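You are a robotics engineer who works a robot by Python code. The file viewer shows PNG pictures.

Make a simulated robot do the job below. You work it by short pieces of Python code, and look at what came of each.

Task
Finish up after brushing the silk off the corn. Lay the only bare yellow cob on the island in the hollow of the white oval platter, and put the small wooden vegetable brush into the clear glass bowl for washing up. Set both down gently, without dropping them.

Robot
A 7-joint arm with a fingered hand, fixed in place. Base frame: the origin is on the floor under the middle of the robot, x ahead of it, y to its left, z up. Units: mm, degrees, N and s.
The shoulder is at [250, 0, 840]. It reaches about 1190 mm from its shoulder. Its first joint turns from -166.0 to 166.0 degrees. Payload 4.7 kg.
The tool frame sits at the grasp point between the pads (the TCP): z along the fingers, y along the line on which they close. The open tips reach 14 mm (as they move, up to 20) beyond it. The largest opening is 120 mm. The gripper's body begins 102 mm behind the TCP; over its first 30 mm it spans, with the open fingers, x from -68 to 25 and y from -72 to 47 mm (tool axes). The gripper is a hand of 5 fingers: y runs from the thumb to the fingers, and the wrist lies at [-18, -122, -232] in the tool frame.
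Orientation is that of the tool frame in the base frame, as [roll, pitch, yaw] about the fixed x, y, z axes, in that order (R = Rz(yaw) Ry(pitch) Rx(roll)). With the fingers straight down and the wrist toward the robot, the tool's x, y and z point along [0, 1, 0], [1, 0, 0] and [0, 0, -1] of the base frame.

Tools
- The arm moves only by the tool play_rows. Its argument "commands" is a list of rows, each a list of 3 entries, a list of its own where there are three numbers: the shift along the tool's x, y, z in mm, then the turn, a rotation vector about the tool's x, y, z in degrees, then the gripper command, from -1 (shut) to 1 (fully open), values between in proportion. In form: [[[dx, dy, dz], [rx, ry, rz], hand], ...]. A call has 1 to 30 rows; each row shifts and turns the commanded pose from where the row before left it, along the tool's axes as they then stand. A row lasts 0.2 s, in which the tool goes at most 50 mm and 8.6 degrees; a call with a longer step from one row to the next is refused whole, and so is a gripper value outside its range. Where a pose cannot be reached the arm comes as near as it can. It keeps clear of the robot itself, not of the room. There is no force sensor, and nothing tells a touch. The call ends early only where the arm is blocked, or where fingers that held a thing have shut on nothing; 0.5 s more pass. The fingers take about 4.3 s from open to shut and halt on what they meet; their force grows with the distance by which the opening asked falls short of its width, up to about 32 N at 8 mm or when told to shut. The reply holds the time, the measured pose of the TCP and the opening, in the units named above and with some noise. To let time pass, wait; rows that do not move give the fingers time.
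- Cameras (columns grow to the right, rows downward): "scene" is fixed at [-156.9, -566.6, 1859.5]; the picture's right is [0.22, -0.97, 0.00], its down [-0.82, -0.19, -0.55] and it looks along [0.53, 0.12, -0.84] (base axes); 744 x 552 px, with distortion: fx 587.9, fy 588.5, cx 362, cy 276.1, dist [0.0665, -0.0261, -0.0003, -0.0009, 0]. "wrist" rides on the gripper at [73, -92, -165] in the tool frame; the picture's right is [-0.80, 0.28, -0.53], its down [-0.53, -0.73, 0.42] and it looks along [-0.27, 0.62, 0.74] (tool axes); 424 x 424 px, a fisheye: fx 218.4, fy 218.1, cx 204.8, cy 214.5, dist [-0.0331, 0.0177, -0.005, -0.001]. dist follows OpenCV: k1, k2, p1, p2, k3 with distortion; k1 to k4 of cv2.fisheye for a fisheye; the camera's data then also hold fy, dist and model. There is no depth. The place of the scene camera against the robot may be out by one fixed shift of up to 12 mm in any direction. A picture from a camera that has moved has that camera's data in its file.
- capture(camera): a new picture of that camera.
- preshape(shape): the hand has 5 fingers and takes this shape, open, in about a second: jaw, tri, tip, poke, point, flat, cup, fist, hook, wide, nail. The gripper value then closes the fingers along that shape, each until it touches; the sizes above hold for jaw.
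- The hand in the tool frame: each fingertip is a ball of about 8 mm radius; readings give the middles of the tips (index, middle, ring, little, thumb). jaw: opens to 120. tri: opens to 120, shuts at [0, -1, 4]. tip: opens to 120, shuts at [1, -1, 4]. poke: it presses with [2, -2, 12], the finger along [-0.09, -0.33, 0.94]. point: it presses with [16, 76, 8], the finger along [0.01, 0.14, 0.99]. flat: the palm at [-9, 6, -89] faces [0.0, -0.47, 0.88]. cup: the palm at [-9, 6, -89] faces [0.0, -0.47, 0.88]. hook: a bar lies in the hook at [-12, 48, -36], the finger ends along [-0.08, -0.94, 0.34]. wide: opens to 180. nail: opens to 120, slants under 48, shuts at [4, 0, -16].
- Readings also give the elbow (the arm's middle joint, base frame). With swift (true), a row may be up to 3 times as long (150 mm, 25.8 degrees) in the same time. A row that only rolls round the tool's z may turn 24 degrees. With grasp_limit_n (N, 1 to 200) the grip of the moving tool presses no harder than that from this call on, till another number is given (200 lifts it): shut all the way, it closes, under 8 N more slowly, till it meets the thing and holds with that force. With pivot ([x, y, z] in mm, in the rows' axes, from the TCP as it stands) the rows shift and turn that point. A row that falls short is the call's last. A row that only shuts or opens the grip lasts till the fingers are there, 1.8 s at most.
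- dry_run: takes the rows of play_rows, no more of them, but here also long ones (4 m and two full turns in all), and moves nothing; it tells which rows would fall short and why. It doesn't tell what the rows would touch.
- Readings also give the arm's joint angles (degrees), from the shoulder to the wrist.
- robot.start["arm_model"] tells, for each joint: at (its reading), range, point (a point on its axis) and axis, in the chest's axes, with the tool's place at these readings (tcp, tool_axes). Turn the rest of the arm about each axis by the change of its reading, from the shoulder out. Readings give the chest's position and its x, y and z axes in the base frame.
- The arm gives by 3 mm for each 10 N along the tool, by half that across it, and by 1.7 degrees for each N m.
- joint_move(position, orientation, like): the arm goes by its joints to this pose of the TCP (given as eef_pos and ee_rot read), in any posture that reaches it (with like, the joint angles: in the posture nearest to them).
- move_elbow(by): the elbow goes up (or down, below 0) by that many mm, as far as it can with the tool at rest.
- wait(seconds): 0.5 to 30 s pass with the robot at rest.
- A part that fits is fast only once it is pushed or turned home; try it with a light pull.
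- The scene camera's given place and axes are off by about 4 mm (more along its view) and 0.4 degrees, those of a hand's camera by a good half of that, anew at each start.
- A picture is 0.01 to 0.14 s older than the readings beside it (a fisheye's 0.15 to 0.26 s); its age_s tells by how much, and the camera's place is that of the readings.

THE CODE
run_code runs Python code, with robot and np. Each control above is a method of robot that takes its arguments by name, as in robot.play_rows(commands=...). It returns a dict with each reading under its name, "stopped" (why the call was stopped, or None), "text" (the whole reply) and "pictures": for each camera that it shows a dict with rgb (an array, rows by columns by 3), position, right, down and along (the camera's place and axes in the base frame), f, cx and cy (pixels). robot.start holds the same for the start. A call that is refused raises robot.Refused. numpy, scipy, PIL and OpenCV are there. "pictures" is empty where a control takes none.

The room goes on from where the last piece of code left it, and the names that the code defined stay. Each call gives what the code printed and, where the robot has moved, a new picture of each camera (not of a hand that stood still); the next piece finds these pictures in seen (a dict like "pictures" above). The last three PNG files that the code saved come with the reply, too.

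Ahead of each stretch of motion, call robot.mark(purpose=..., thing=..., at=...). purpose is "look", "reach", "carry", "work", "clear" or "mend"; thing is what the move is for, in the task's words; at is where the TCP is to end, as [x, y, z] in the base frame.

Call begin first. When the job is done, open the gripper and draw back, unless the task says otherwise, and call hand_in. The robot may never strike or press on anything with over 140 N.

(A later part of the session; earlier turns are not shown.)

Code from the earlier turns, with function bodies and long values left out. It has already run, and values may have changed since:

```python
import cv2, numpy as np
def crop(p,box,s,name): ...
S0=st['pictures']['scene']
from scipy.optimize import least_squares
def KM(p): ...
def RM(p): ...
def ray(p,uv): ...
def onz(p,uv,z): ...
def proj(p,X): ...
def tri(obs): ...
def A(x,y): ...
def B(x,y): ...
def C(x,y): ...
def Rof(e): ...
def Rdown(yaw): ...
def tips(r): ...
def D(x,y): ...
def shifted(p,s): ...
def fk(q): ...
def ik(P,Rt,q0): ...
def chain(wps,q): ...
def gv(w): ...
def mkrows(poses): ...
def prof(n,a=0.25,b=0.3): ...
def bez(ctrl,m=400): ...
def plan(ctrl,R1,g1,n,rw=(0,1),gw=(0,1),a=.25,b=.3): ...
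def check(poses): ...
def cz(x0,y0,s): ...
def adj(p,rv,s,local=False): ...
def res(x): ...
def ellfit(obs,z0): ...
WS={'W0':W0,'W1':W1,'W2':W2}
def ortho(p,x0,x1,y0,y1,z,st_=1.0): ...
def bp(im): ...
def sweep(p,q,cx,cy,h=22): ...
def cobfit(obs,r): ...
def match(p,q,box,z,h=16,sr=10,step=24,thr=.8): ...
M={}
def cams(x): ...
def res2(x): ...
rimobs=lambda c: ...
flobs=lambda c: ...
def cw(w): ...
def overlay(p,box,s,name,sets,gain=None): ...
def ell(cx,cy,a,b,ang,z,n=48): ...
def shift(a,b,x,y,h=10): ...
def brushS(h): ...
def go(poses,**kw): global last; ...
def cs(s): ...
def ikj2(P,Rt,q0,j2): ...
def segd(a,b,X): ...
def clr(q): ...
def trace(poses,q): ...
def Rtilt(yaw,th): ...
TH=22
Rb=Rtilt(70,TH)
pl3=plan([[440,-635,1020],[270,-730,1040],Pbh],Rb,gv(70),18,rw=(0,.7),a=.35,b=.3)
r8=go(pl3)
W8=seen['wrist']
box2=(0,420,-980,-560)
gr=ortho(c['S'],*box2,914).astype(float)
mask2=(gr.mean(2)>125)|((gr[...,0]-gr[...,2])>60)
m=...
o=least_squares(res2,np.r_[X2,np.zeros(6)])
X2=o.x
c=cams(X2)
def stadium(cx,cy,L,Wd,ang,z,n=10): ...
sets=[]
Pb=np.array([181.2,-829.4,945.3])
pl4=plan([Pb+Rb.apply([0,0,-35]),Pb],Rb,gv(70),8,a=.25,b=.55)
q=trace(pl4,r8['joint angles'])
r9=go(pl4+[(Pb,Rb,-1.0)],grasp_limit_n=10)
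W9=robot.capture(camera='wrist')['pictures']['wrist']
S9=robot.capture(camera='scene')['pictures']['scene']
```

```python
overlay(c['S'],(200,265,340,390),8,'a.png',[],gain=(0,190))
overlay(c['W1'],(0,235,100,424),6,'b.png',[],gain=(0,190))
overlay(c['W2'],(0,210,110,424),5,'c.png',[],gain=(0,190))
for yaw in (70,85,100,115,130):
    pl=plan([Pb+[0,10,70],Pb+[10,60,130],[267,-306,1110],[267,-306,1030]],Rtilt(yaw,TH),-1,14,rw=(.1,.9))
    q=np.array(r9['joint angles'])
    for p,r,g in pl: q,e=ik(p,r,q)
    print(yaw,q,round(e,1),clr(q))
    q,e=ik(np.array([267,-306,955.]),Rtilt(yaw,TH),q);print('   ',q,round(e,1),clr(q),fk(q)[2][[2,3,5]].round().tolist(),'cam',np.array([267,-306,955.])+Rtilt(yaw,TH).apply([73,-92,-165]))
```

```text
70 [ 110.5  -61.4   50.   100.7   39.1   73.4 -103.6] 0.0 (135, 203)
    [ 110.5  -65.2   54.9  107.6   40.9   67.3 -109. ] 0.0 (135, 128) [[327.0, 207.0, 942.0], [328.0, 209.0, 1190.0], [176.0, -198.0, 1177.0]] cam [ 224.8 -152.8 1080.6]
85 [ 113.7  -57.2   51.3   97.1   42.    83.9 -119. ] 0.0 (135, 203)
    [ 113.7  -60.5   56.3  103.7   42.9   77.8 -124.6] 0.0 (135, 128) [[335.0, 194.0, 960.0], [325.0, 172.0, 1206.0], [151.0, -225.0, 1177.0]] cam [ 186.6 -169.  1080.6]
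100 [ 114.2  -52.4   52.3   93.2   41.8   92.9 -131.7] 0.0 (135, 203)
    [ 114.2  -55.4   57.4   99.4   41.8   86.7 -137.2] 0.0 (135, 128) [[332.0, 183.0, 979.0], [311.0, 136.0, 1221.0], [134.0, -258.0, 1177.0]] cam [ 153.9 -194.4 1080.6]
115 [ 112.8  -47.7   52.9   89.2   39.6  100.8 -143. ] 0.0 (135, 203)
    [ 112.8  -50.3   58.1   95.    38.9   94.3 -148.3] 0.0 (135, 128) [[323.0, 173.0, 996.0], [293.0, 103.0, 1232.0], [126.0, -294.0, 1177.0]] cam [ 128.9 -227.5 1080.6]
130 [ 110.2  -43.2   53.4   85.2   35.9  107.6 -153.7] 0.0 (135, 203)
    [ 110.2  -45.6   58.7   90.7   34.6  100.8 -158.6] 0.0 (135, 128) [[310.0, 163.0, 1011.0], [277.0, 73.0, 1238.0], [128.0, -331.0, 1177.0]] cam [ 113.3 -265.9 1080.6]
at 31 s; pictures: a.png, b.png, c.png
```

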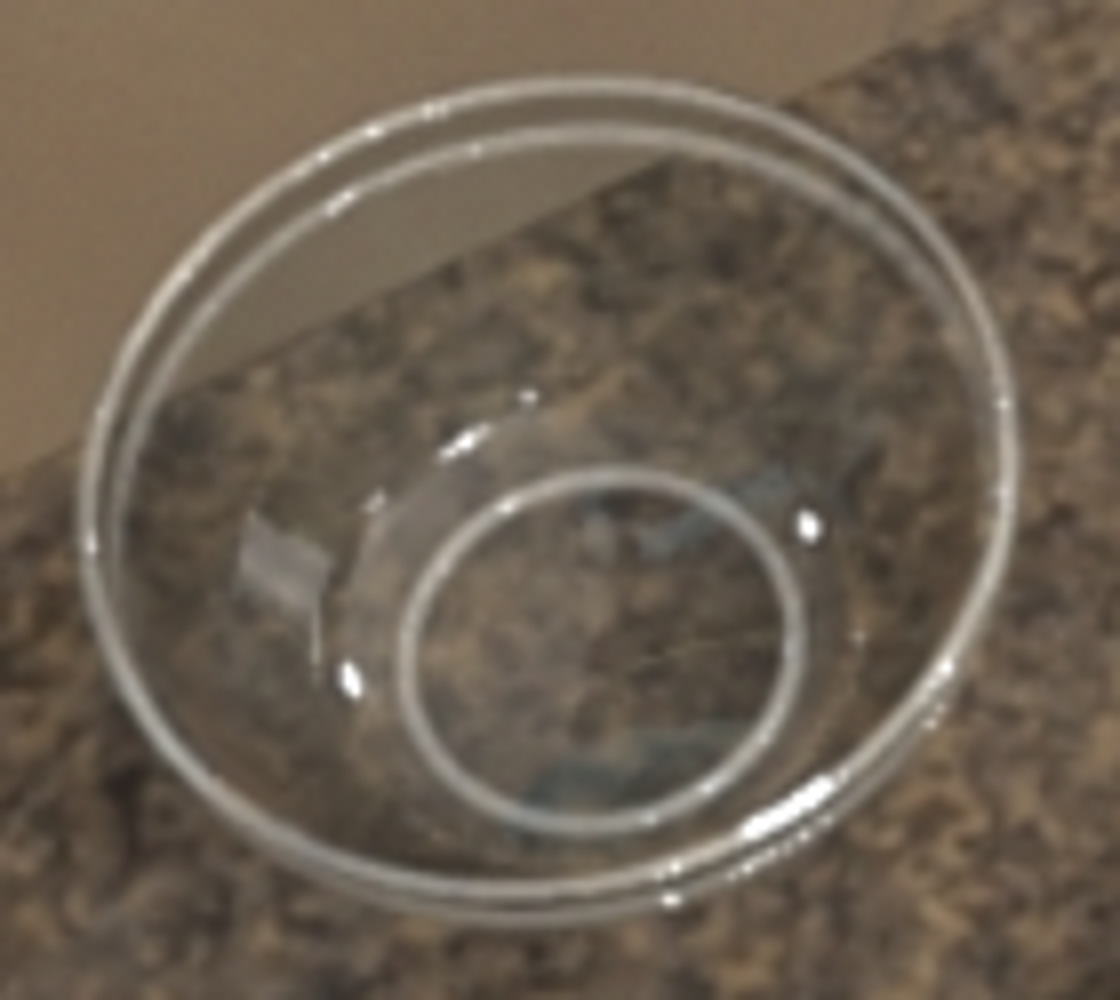

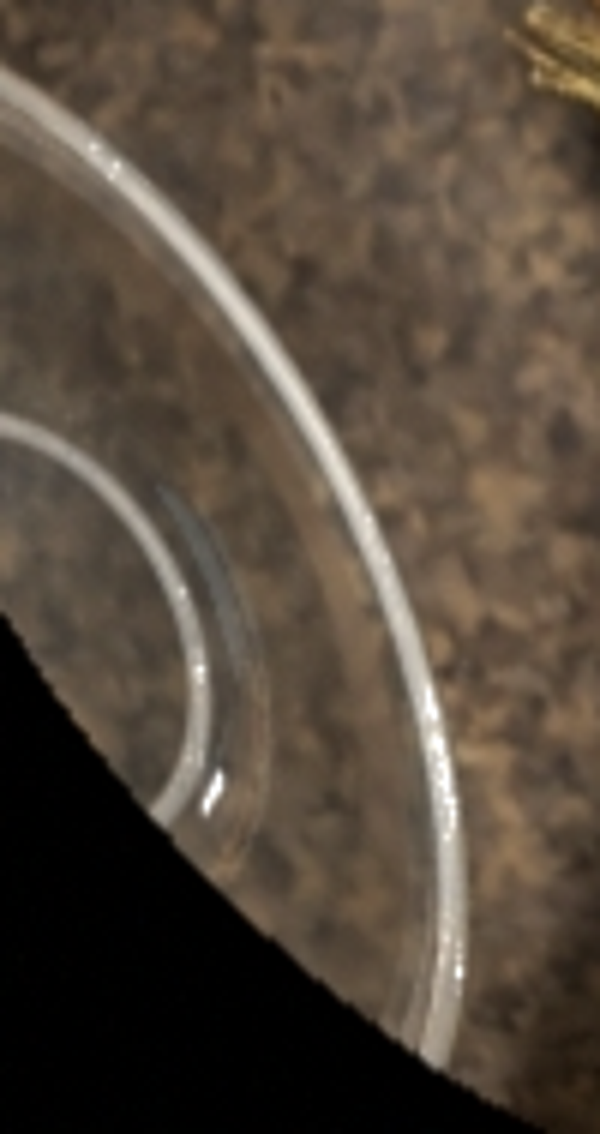

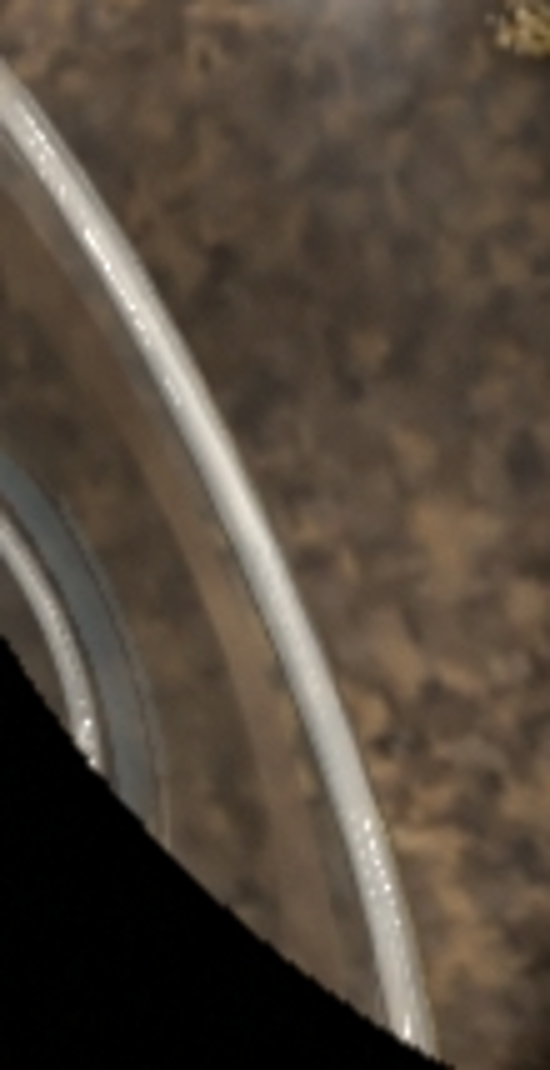

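```python
Ba=cz(200,265,8);Bb=cz(0,235,6);Bc=cz(0,210,5)
def circfit(obs,z0):
    def f(x): return np.concatenate([np.linalg.norm(onz(p,pts,x[3])[:,:2]-x[:2],axis=1)-x[2] for p,pts in obs])
    o=least_squares(f,[267,-306,70,z0]);return o.x,o.fun
rimS=[Ba(88,520),Ba(180,280),Ba(372,131),Ba(600,85),Ba(850,165),Ba(1002,400),Ba(945,668),Ba(520,892),Ba(210,785)]
footS=[Ba(408,660),Ba(507,504),Ba(620,475),Ba(793,640),Ba(708,789),Ba(590,826)]
print(circfit([(c['S'],rimS),(c['W1'],[Bb(5,88),Bb(115,170),Bb(250,330),Bb(365,530),Bb(435,740),Bb(453,950)]),(c['W2'],[Bc(5,85),Bc(110,255),Bc(215,460),Bc(310,680),Bc(380,880),Bc(410,1020)])],995))
print(circfit([(c['S'],footS),(c['W1'],[Bb(5,423),Bb(100,480),Bb(180,595),Bb(199,690),Bb(172,803)]),(c['W2'],[Bc(5,530),Bc(55,625),Bc(88,735)])],920))
YB=85;Rw=Rtilt(YB,TH)
BC=np.array([267,-306.])
Pwh=np.r_[BC,1025]
pl5=plan([Pb+[3,12,75],Pb+[10,70,150],[250,-430,1110],[267,-306,1125],[267,-306,1100],Pwh],Rw,-1,23,rw=(.1,.85),a=.3,b=.4)
q=trace(pl5,r9['joint angles']);d=check(pl5)
```

```text
(array([ 267.9, -305.5,   94.8, 1000. ]), array([ 0.1, -0.3,  0.4,  0.4, -0.5, -0.6,  0.7,  0.1, -0.3, -0.3,  0. ,
       -0.3, -0. , -0. ,  0. ,  0.7,  0.1, -0.1, -0.1,  0.2, -0.1]))
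(array([ 268.5, -305.5,   43.2,  916.5]), array([-0.4,  0.2,  0.2, -0.8,  0.1,  0.1,  0. , -0.3,  0.2, -0.3,  0.3,
        0.6, -0.2,  0.3]))
[ 181.3 -828.9  948.3] [180.  22.  70.] [ 102.5   18.1   39.    38.2   38.4   63.7 -101. ] 0.0 (86, 125)
[ 181.7 -826.9  957.4] [180.  22.  70.] [ 102.5   17.9   38.5   38.1   38.2   64.4 -100.4] 0.0 (86, 126)
[ 182.7 -821.8  971.9] [180.  22.  70.] [102.5  17.3  38.   38.1  37.9  65.3 -99.6] 0.0 (87, 130)
[ 184.5 -810.9  990.5] [180.  22.  70.] [102.5  15.5  37.8  38.9  37.5  66.3 -98.9] 0.0 (90, 138)
[ 187.7 -791.7 1010.3] [180.   22.   70.4] [102.7  12.5  38.2  40.6  37.5  67.3 -98.8] 0.0 (96, 151)
[ 192.2 -764.  1029.3] [180.   22.   71.5] [103.    8.   39.4  43.4  37.8  68.5 -99.6] 0.0 (103, 168)
[ 198.2 -728.2 1046.4] [180.   22.   72.7] [ 103.3    2.4   41.1   47.2   38.2   69.6 -100.9] 0.0 (111, 190)
[ 204.8 -688.5 1060.6] [180.   22.   74.1] [ 103.7   -3.6   42.8   51.5   38.7   70.7 -102.3] 0.0 (118, 213)
[ 211.5 -648.  1072. ] [180.   22.   75.4] [ 104.2   -9.6   44.3   55.9   39.1   71.9 -103.8] 0.0 (124, 229)
[ 218.3 -606.9 1081.2] [180.   22.   76.8] [ 104.8  -15.4   45.6   60.2   39.5   73.2 -105.2] 0.0 (129, 239)
[ 225.2 -565.5 1088.8] [180.   22.   78.1] [ 105.4  -21.    46.6   64.5   39.9   74.7 -106.6] 0.0 (132, 248)
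[ 232.1 -523.8 1094.8] [180.   22.   79.4] [ 106.2  -26.5   47.3   68.7   40.2   76.5 -107.8] 0.0 (134, 253)
[ 238.9 -482.  1099.4] [180.   22.   80.8] [ 107.1  -31.8   47.8   72.8   40.5   78.5 -109.1] 0.0 (135, 257)
[ 245.8 -440.  1102.3] [180.   22.   82.1] [ 108.1  -37.1   48.    76.9   40.8   80.8 -110.3] 0.0 (135, 259)
[ 252.1 -401.1 1102.9] [180.   22.   83.3] [ 109.3  -41.8   48.1   80.7   41.1   83.1 -111.6] 0.0 (135, 259)
[ 257.6 -366.9 1100.7] [180.   22.   84.4] [ 110.6  -46.1   48.1   84.1   41.4   85.3 -112.9] 0.0 (135, 259)
[ 262.2 -337.9 1094.2] [180.  22.  85.] [ 111.9  -49.9   48.3   87.4   41.6   86.8 -114. ] 0.0 (135, 259)
[ 265.4 -316.9 1080.6] [180.  22.  85.] [ 113.   -53.3   48.8   90.8   41.7   87.2 -115.1] 0.0 (135, 254)
[ 266.7 -308.2 1061.9] [180.  22.  85.] [ 113.5  -55.5   49.9   93.4   41.8   86.3 -116.5] 0.0 (135, 235)
[ 267.  -306.3 1045.9] [180.  22.  85.] [ 113.7  -56.7   50.9   95.2   41.9   85.2 -117.7] 0.0 (135, 219)
[ 267.  -306.  1034.3] [180.  22.  85.] [ 113.7  -57.3   51.6   96.3   42.    84.3 -118.5] 0.0 (135, 208)
[ 267.  -306.  1027.3] [180.  22.  85.] [ 113.7  -57.7   52.1   97.    42.1   83.8 -119. ] 0.0 (135, 201)
[ 267. -306. 1025.] [180.  22.  85.] [ 113.7  -57.8   52.2   97.2   42.1   83.6 -119.2] 0.0 (135, 198)
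max step 42.644147354742735 1.3375333171795627
every row is in reach
fingertips at the last pose, as now bent (base frame): [[292.0, -300.0, 1017.0], [291.0, -318.0, 1024.0], [257.0, -303.0, 1104.0], [256.0, -314.0, 1115.0], [235.0, -303.0, 1021.0]]
at 31 s; pictures: scene, wrist
```

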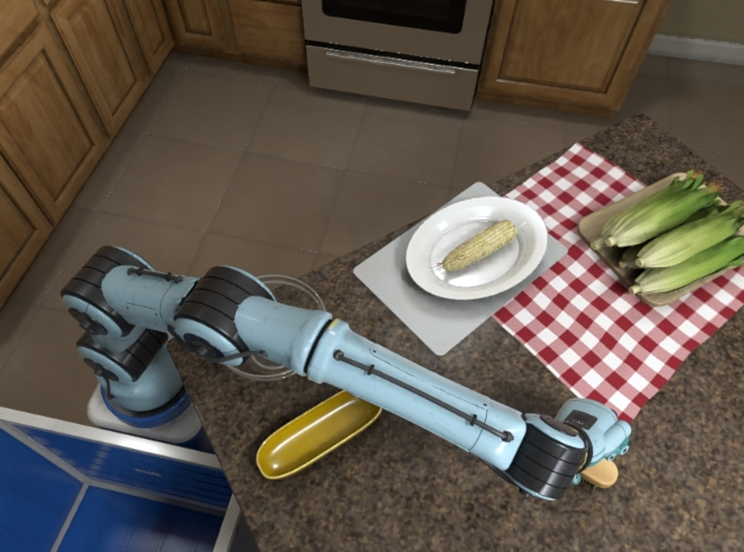

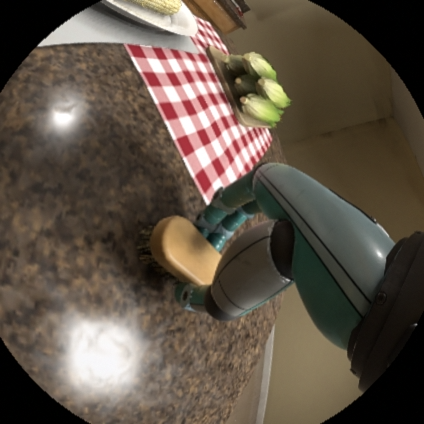

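```python
print('cabinet foot',onz(c['S'],[(25,275),(110,150)],0))
BC=np.array([268.2,-305.5])
Pw=np.r_[BC,955]+Rdown(YB).apply([2.5,2,0]);Pwh=np.r_[Pw[:2],1000];print(Pw)
pl5=plan([Pb+[3,12,70],Pb+[10,70,135],[250,-430,1085],np.r_[Pw[:2],1110],np.r_[Pw[:2],1085],Pwh],Rw,-1,24,rw=(.1,.8),a=.3,b=.4)
print([p.round().tolist() for p,_,_ in pl5[10:]])
robot.mark(purpose="carry",thing="small wooden vegetable brush into the clear glass bowl",at=Pw.round(1).tolist())
r10=go(pl5)
```

```text
cabinet foot [[ 757.4  931.4   -0. ]
 [1426.3  921.     0. ]]
[ 270.4 -303.2  955. ]
[[224.0, -576.0, 1071.0], [231.0, -536.0, 1076.0], [238.0, -496.0, 1081.0], [245.0, -456.0, 1084.0], [251.0, -416.0, 1085.0], [257.0, -380.0, 1084.0], [263.0, -349.0, 1080.0], [267.0, -324.0, 1070.0], [269.0, -309.0, 1053.0], [270.0, -304.0, 1034.0], [270.0, -303.0, 1019.0], [270.0, -303.0, 1009.0], [270.0, -303.0, 1002.0], [270.0, -303.0, 1000.0]]
time_s: 35.9
eef_pos: [269.6, -302.9, 1001.2]
ee_rot: [179.9, 22.1, 85.2]
grip_width: 37.4
shape: tri
fingertips: [[10.6, 26.1, 5.4], [-9.9, 26.4, 4.3], [-29.8, -5.0, -77.6], [-44.7, -5.2, -83.7], [-0.7, -31.1, 3.6]]
joint angles: [113.5, -60.5, 55.0, 99.0, 42.3, 82.1, -120.6]
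elbow: [329.2, 177.0, 1204.9]
joints allow a turn about the tool's z of: [70.0, -90.0]
chest position: [250.5, -0.8, 840.4]
chest axes: [[1.0, 0.0, -0.0001], [0.0, 1.0, 0.0], [0.0001, 0.0, 1.0]]
cmd [ 270.4 -303.2 1000. ] stopped None
at 36 s; pictures: scene, wrist
```

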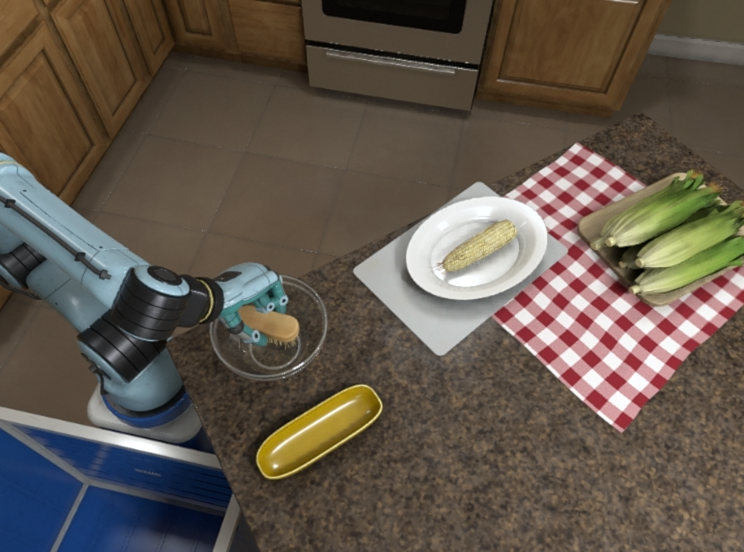

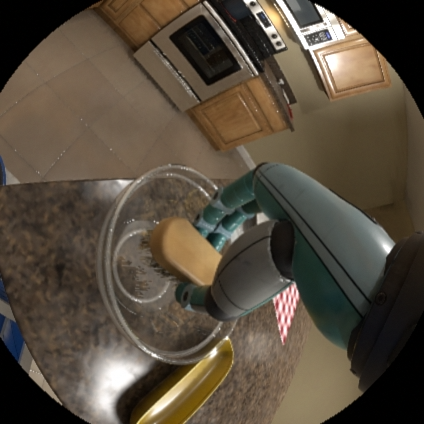

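```python
W10=seen['wrist'];S10=seen['scene']
def brush_pts(r,z=951,L=107,Wd=42):
    X=stadium(179.7,-831.1,L,Wd,70,z,6);loc=Rof(r9['ee_rot']).inv().apply(X-r9['eef_pos']);return np.array(r['eef_pos'])+Rof(r['ee_rot']).apply(loc)
print('brush centre',brush_pts(r10).mean(0))
sets=[(ell(*BC,94.8,94.8,0,1000),'blue'),(ell(*BC,43.2,43.2,0,916.5,20),'red'),(brush_pts(r10),'green'),(brush_pts(r10,913,100,36),'yellow')]
overlay(cw(W10),(85,150,275,375),5,'a.png',sets,gain=(0,200))
overlay(cs(S10),(200,255,340,390),8,'b.png',sets,gain=(0,220))
crop(W10,(100,180,280,340),6,'c.png')
```

```text
brush centre [ 269.1 -305.7 1006.2]
at 36 s; pictures: a.png, b.png, c.png
```

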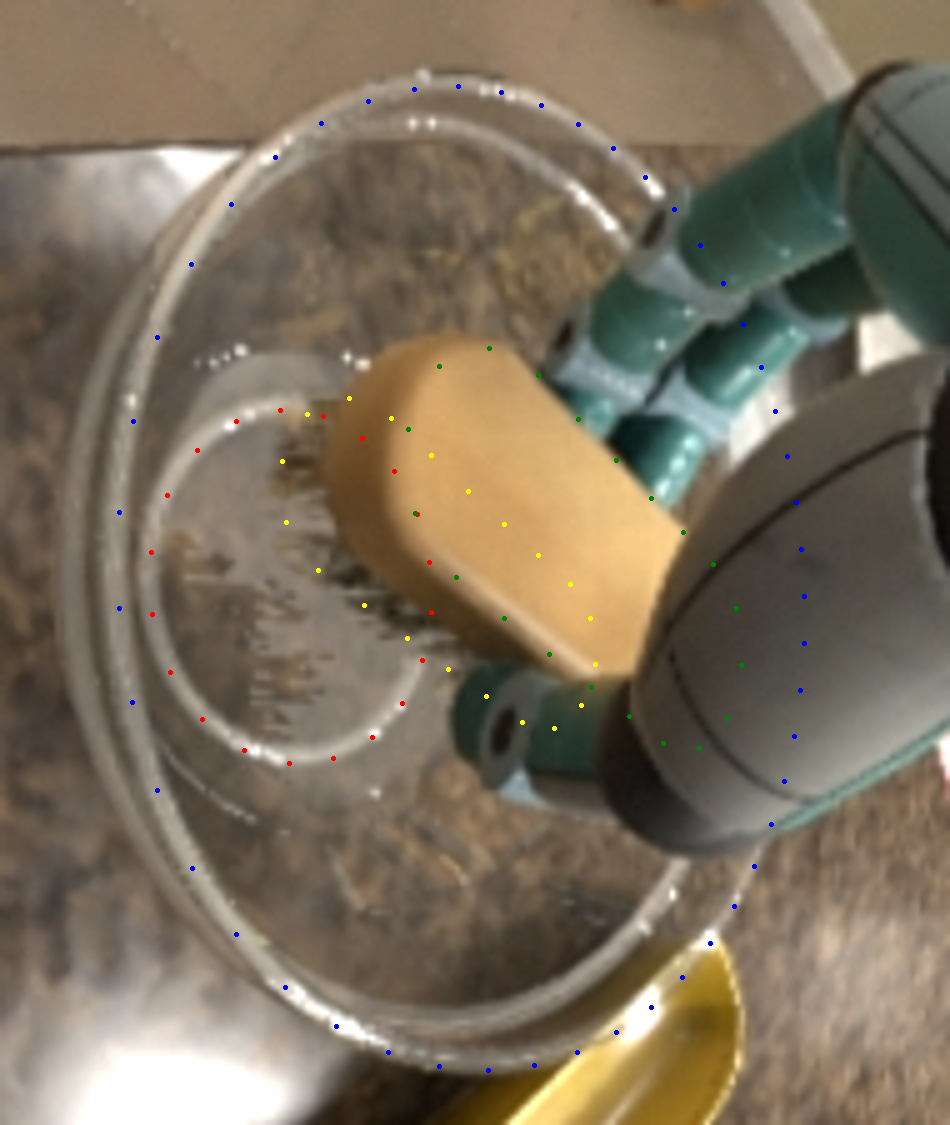

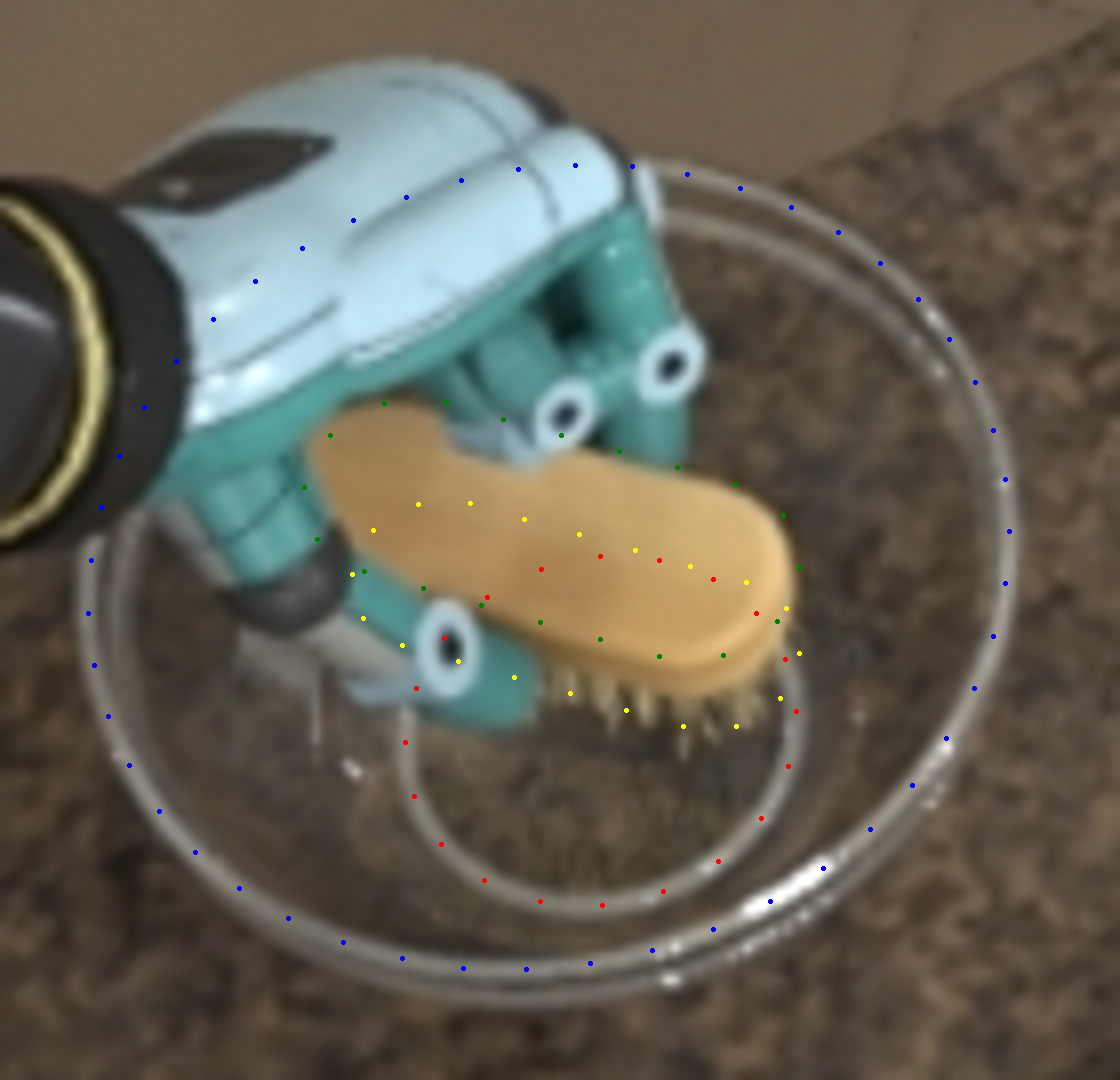

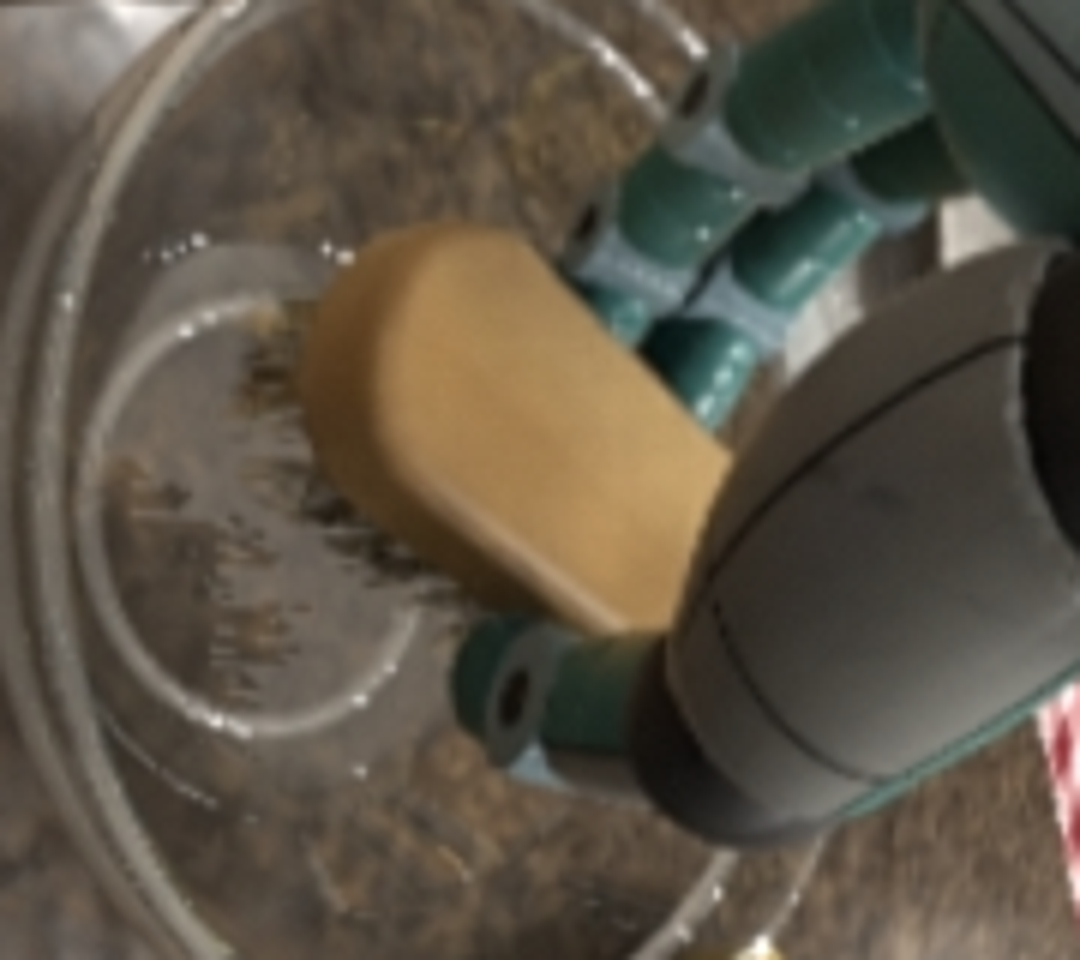

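```python
Pw=np.r_[Pw[:2],950.5]
r11=go(plan([Pw+[0,0,25],Pw],Rw,-1,9,a=.2,b=.75))
W11=robot.capture(camera='wrist')['pictures']['wrist'];S11=robot.capture(camera='scene')['pictures']['scene']
crop(W11,(100,180,280,340),6,'c.png')
overlay(cs(S11),(200,255,340,390),8,'b.png',[(ell(*BC,94.8,94.8,0,1000),'blue'),(brush_pts(r11),'green')],gain=(0,220))
def edge(W):
    a=W['rgb'].astype(np.float32);return np.clip((a[...,0]-a[...,2])*2,0,255).astype(np.uint8)
for xy in [(168,225),(160,250),(190,230),(185,275),(184,293),(200,220),(216,240)]: print(xy,shift(edge(W10),edge(W11),*xy,h=12))
```

```text
time_s: 37.9
eef_pos: [269.5, -302.3, 952.5]
ee_rot: [179.9, 22.1, 85.2]
grip_width: 37.3
shape: tri
fingertips: [[10.6, 26.1, 5.4], [-9.9, 26.4, 4.3], [-29.8, -5.0, -77.6], [-44.7, -5.2, -83.7], [0.1, -31.0, 3.1]]
joint angles: [113.5, -62.4, 57.9, 103.3, 42.9, 78.1, -124.3]
elbow: [325.4, 172.6, 1199.6]
joints allow a turn about the tool's z of: [70.0, -90.0]
chest position: [250.5, -0.8, 840.4]
chest axes: [[1.0, 0.0, -0.0001], [0.0, 1.0, -0.0001], [0.0001, 0.0001, 1.0]]
cmd [ 270.4 -303.2  950.5] stopped None
(168, 225) (np.float64(3.8), np.float64(-1.4), np.float32(0.9828085))
(160, 250) (np.float64(2.6), np.float64(1.0), np.float32(0.90638727))
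(190, 230) (np.float64(2.8), np.float64(0.8), np.float32(0.990708))
(185, 275) (np.float64(0.2), np.float64(-0.6), np.float32(0.99211365))
(184, 293) (np.float64(-0.8), np.float64(0.4), np.float32(0.8868481))
(200, 220) (np.float64(1.4), np.float64(-1.0), np.float32(0.9771401))
(216, 240) (np.float64(0.2), np.float64(-0.6), np.float32(0.9974287))
at 38 s; pictures: scene, wrist, c.png, b.png
```

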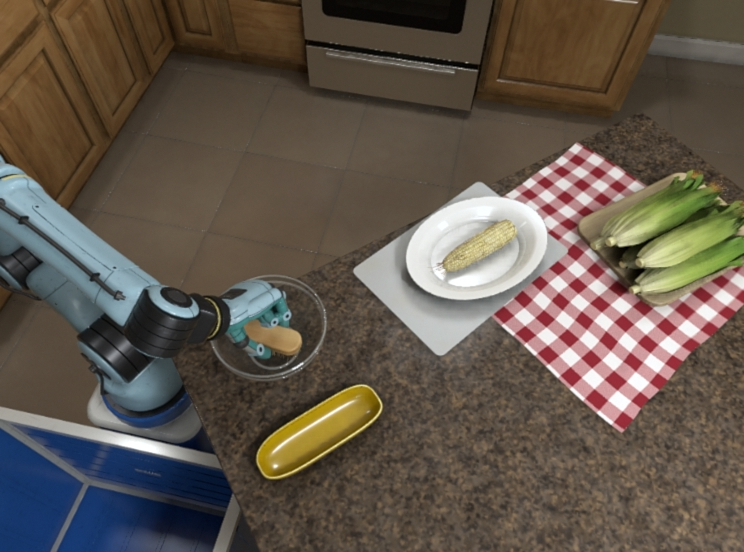

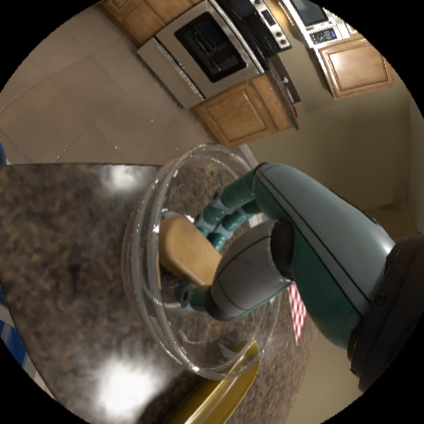

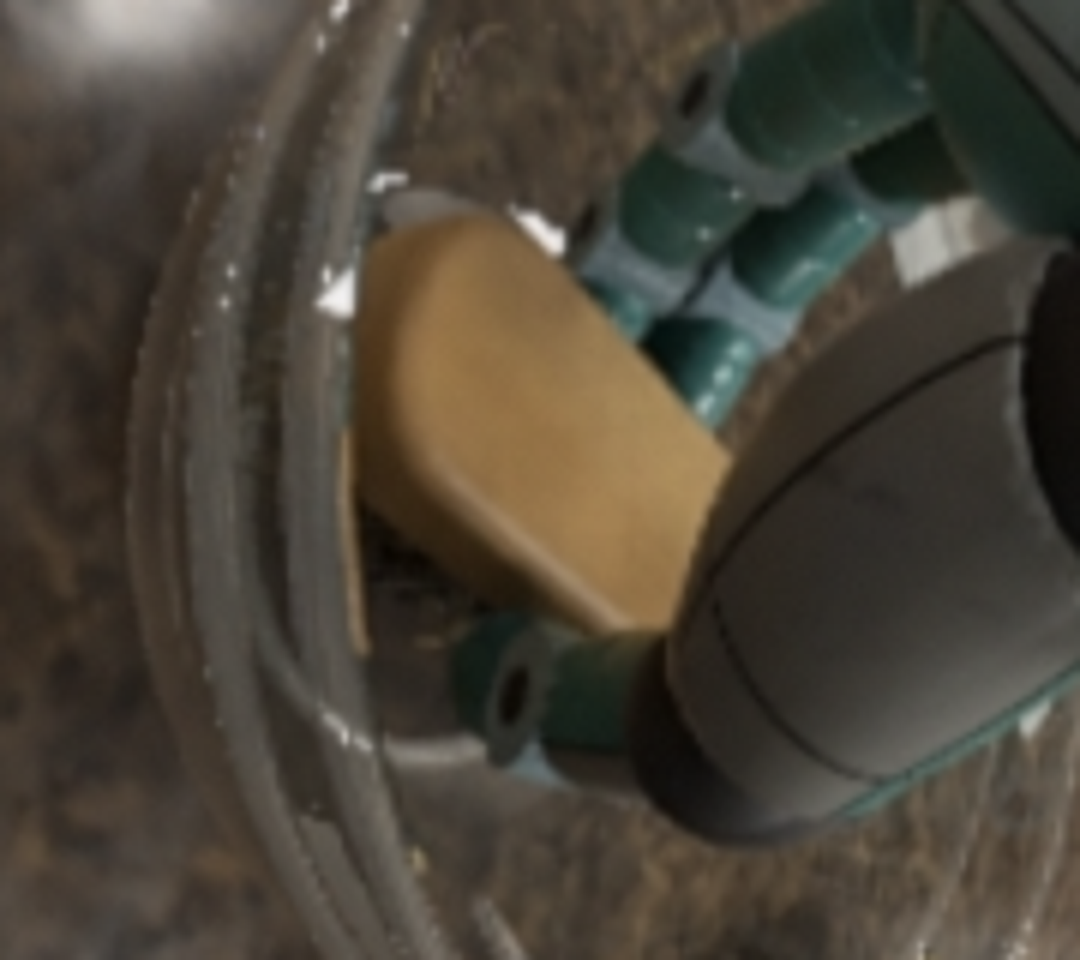

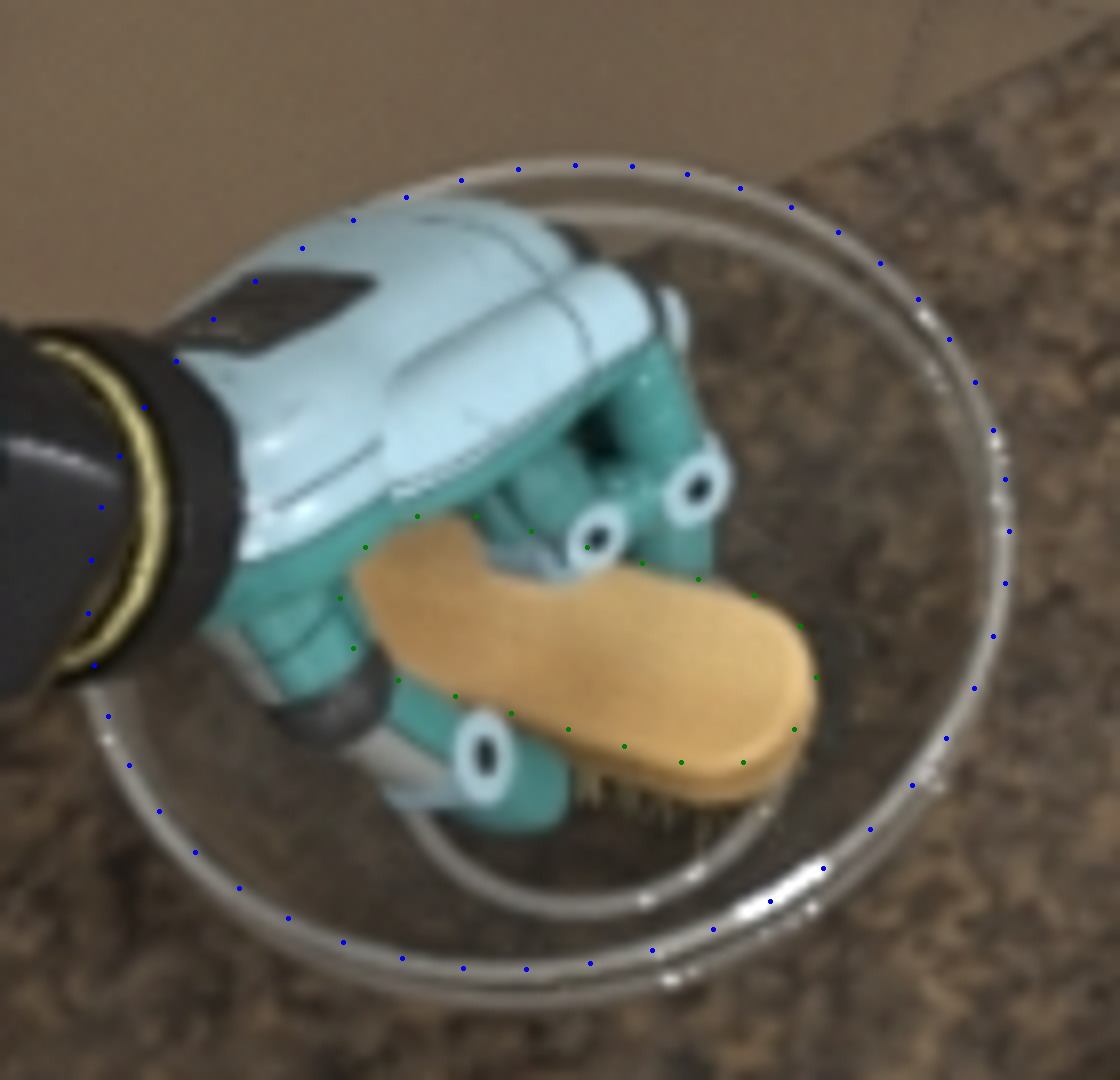

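```python
Pe=Pw+[0,0,160]
robot.mark(purpose="clear",thing="small wooden vegetable brush",at=Pe.round(1).tolist())
r=go([(Pw,Rw,gv(60))])
if r['grip_width']>52 and not r['stopped']:
    go(plan([Pe],Rw,gv(85),10,gw=(.55,1),a=.5,b=.35))
Sf=robot.capture(camera='scene')['pictures']['scene'];crop(Sf,(190,170,590,490),3,'a.png')
a=cv2.cvtColor(S0['rgb'],cv2.COLOR_RGB2GRAY);b=cv2.cvtColor(Sf['rgb'],cv2.COLOR_RGB2GRAY)
for nm,xy in (('bowl',(318,335)),('dish',(275,465)),('platter',(415,275)),('mat',(440,348)),('tray',(640,280))): print(nm,shift(a,b,*xy))
```

```text
time_s: 39.5
eef_pos: [267.9, -301.5, 951.9]
ee_rot: [179.9, 22.1, 85.2]
grip_width: 59.3
shape: tri
fingertips: [[9.3, 39.0, 4.3], [-10.6, 38.9, 5.4], [-29.6, -8.3, -67.1], [-42.9, -10.1, -75.5], [-0.3, -39.5, 3.9]]
joint angles: [113.6, -62.4, 58.0, 103.5, 42.9, 78.0, -124.5]
elbow: [326.5, 175.1, 1199.7]
joints allow a turn about the tool's z of: [70.0, -90.0]
chest position: [250.5, -0.8, 840.4]
chest axes: [[1.0, 0.0, -0.0001], [0.0, 1.0, 0.0], [0.0001, 0.0, 1.0]]
cmd [ 270.4 -303.2  950.5] stopped None
time_s: 42.0
eef_pos: [269.9, -301.1, 1109.4]
ee_rot: [180.0, 22.1, 85.0]
grip_width: 85.9
shape: tri
fingertips: [[10.1, 51.1, 5.4], [-10.2, 51.2, 4.6], [-30.0, -9.4, -66.0], [-43.0, -10.3, -73.9], [-0.1, -52.1, 4.6]]
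joint angles: [113.6, -53.3, 46.4, 89.2, 41.8, 90.4, -113.2]
elbow: [323.7, 164.9, 1235.8]
joints allow a turn about the tool's z of: [70.0, -90.0]
chest position: [250.5, -0.8, 840.4]
chest axes: [[1.0, 0.0, -0.0001], [0.0, 1.0, 0.0], [0.0001, 0.0, 1.0]]
cmd [ 270.4 -303.2 1110.5] stopped None
bowl (np.float64(-0.8), np.float64(0.2), np.float32(0.99037313))
dish (np.float64(0.0), np.float64(0.0), np.float32(0.9990549))
platter (np.float64(-0.2), np.float64(-0.2), np.float32(0.99894613))
mat (np.float64(0.0), np.float64(0.0), np.float32(0.9991703))
tray (np.float64(0.0), np.float64(0.0), np.float32(0.9986775))
at 42 s; pictures: scene, wrist, a.png
```

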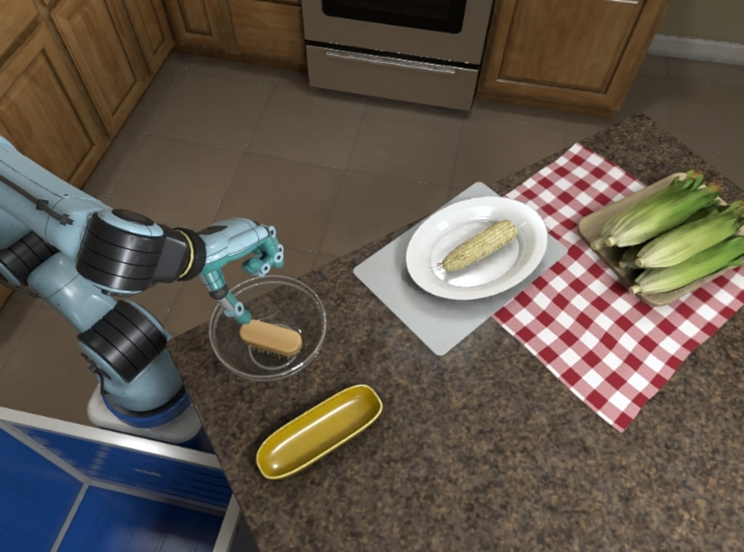

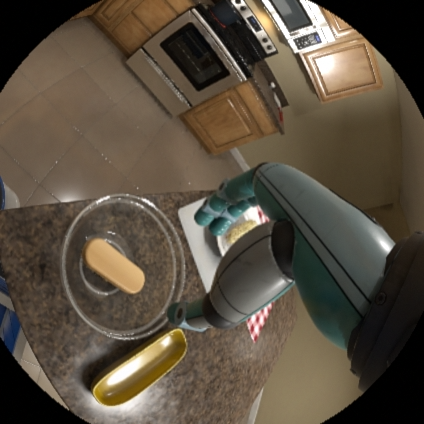

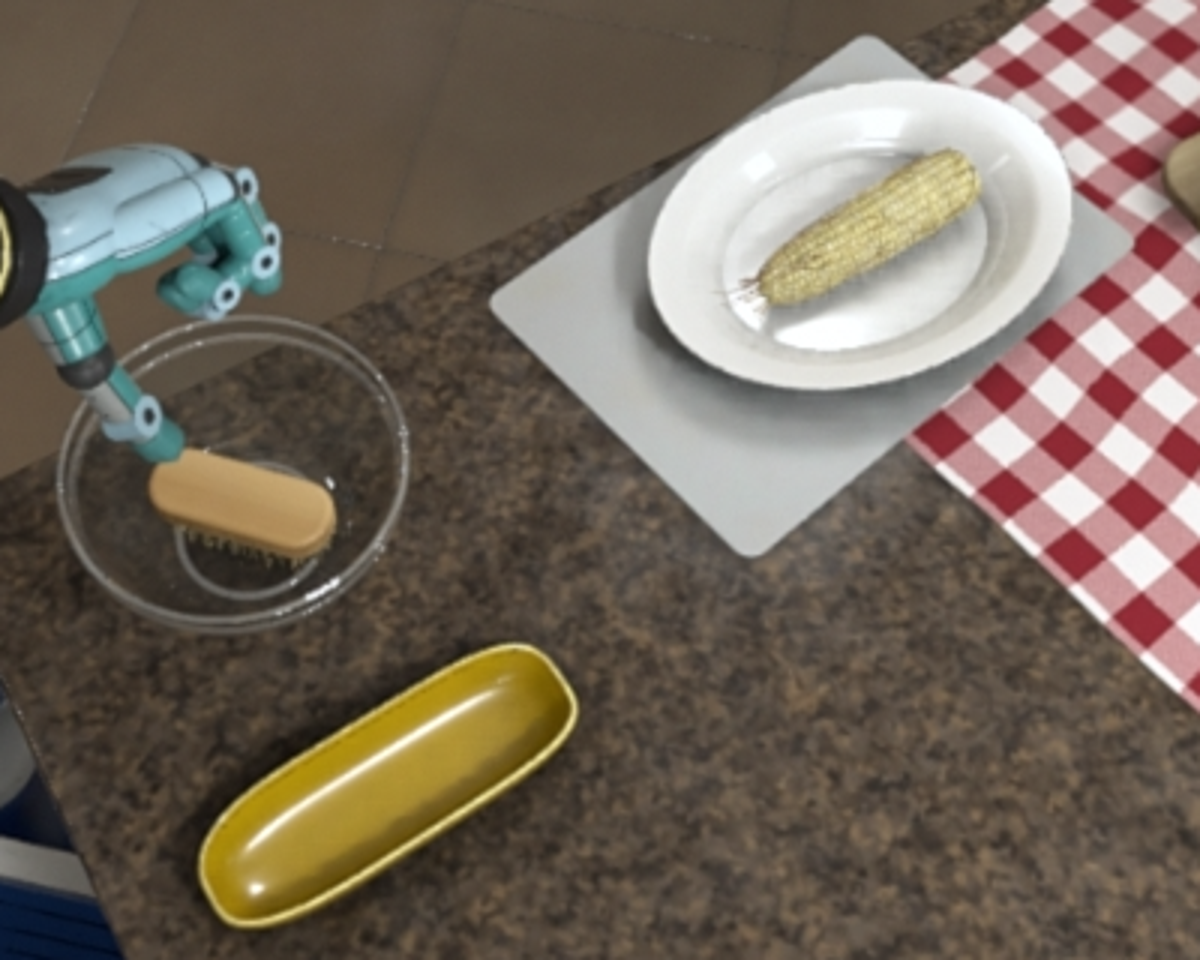

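Request:
hand_in()

```text
Handed in.
```

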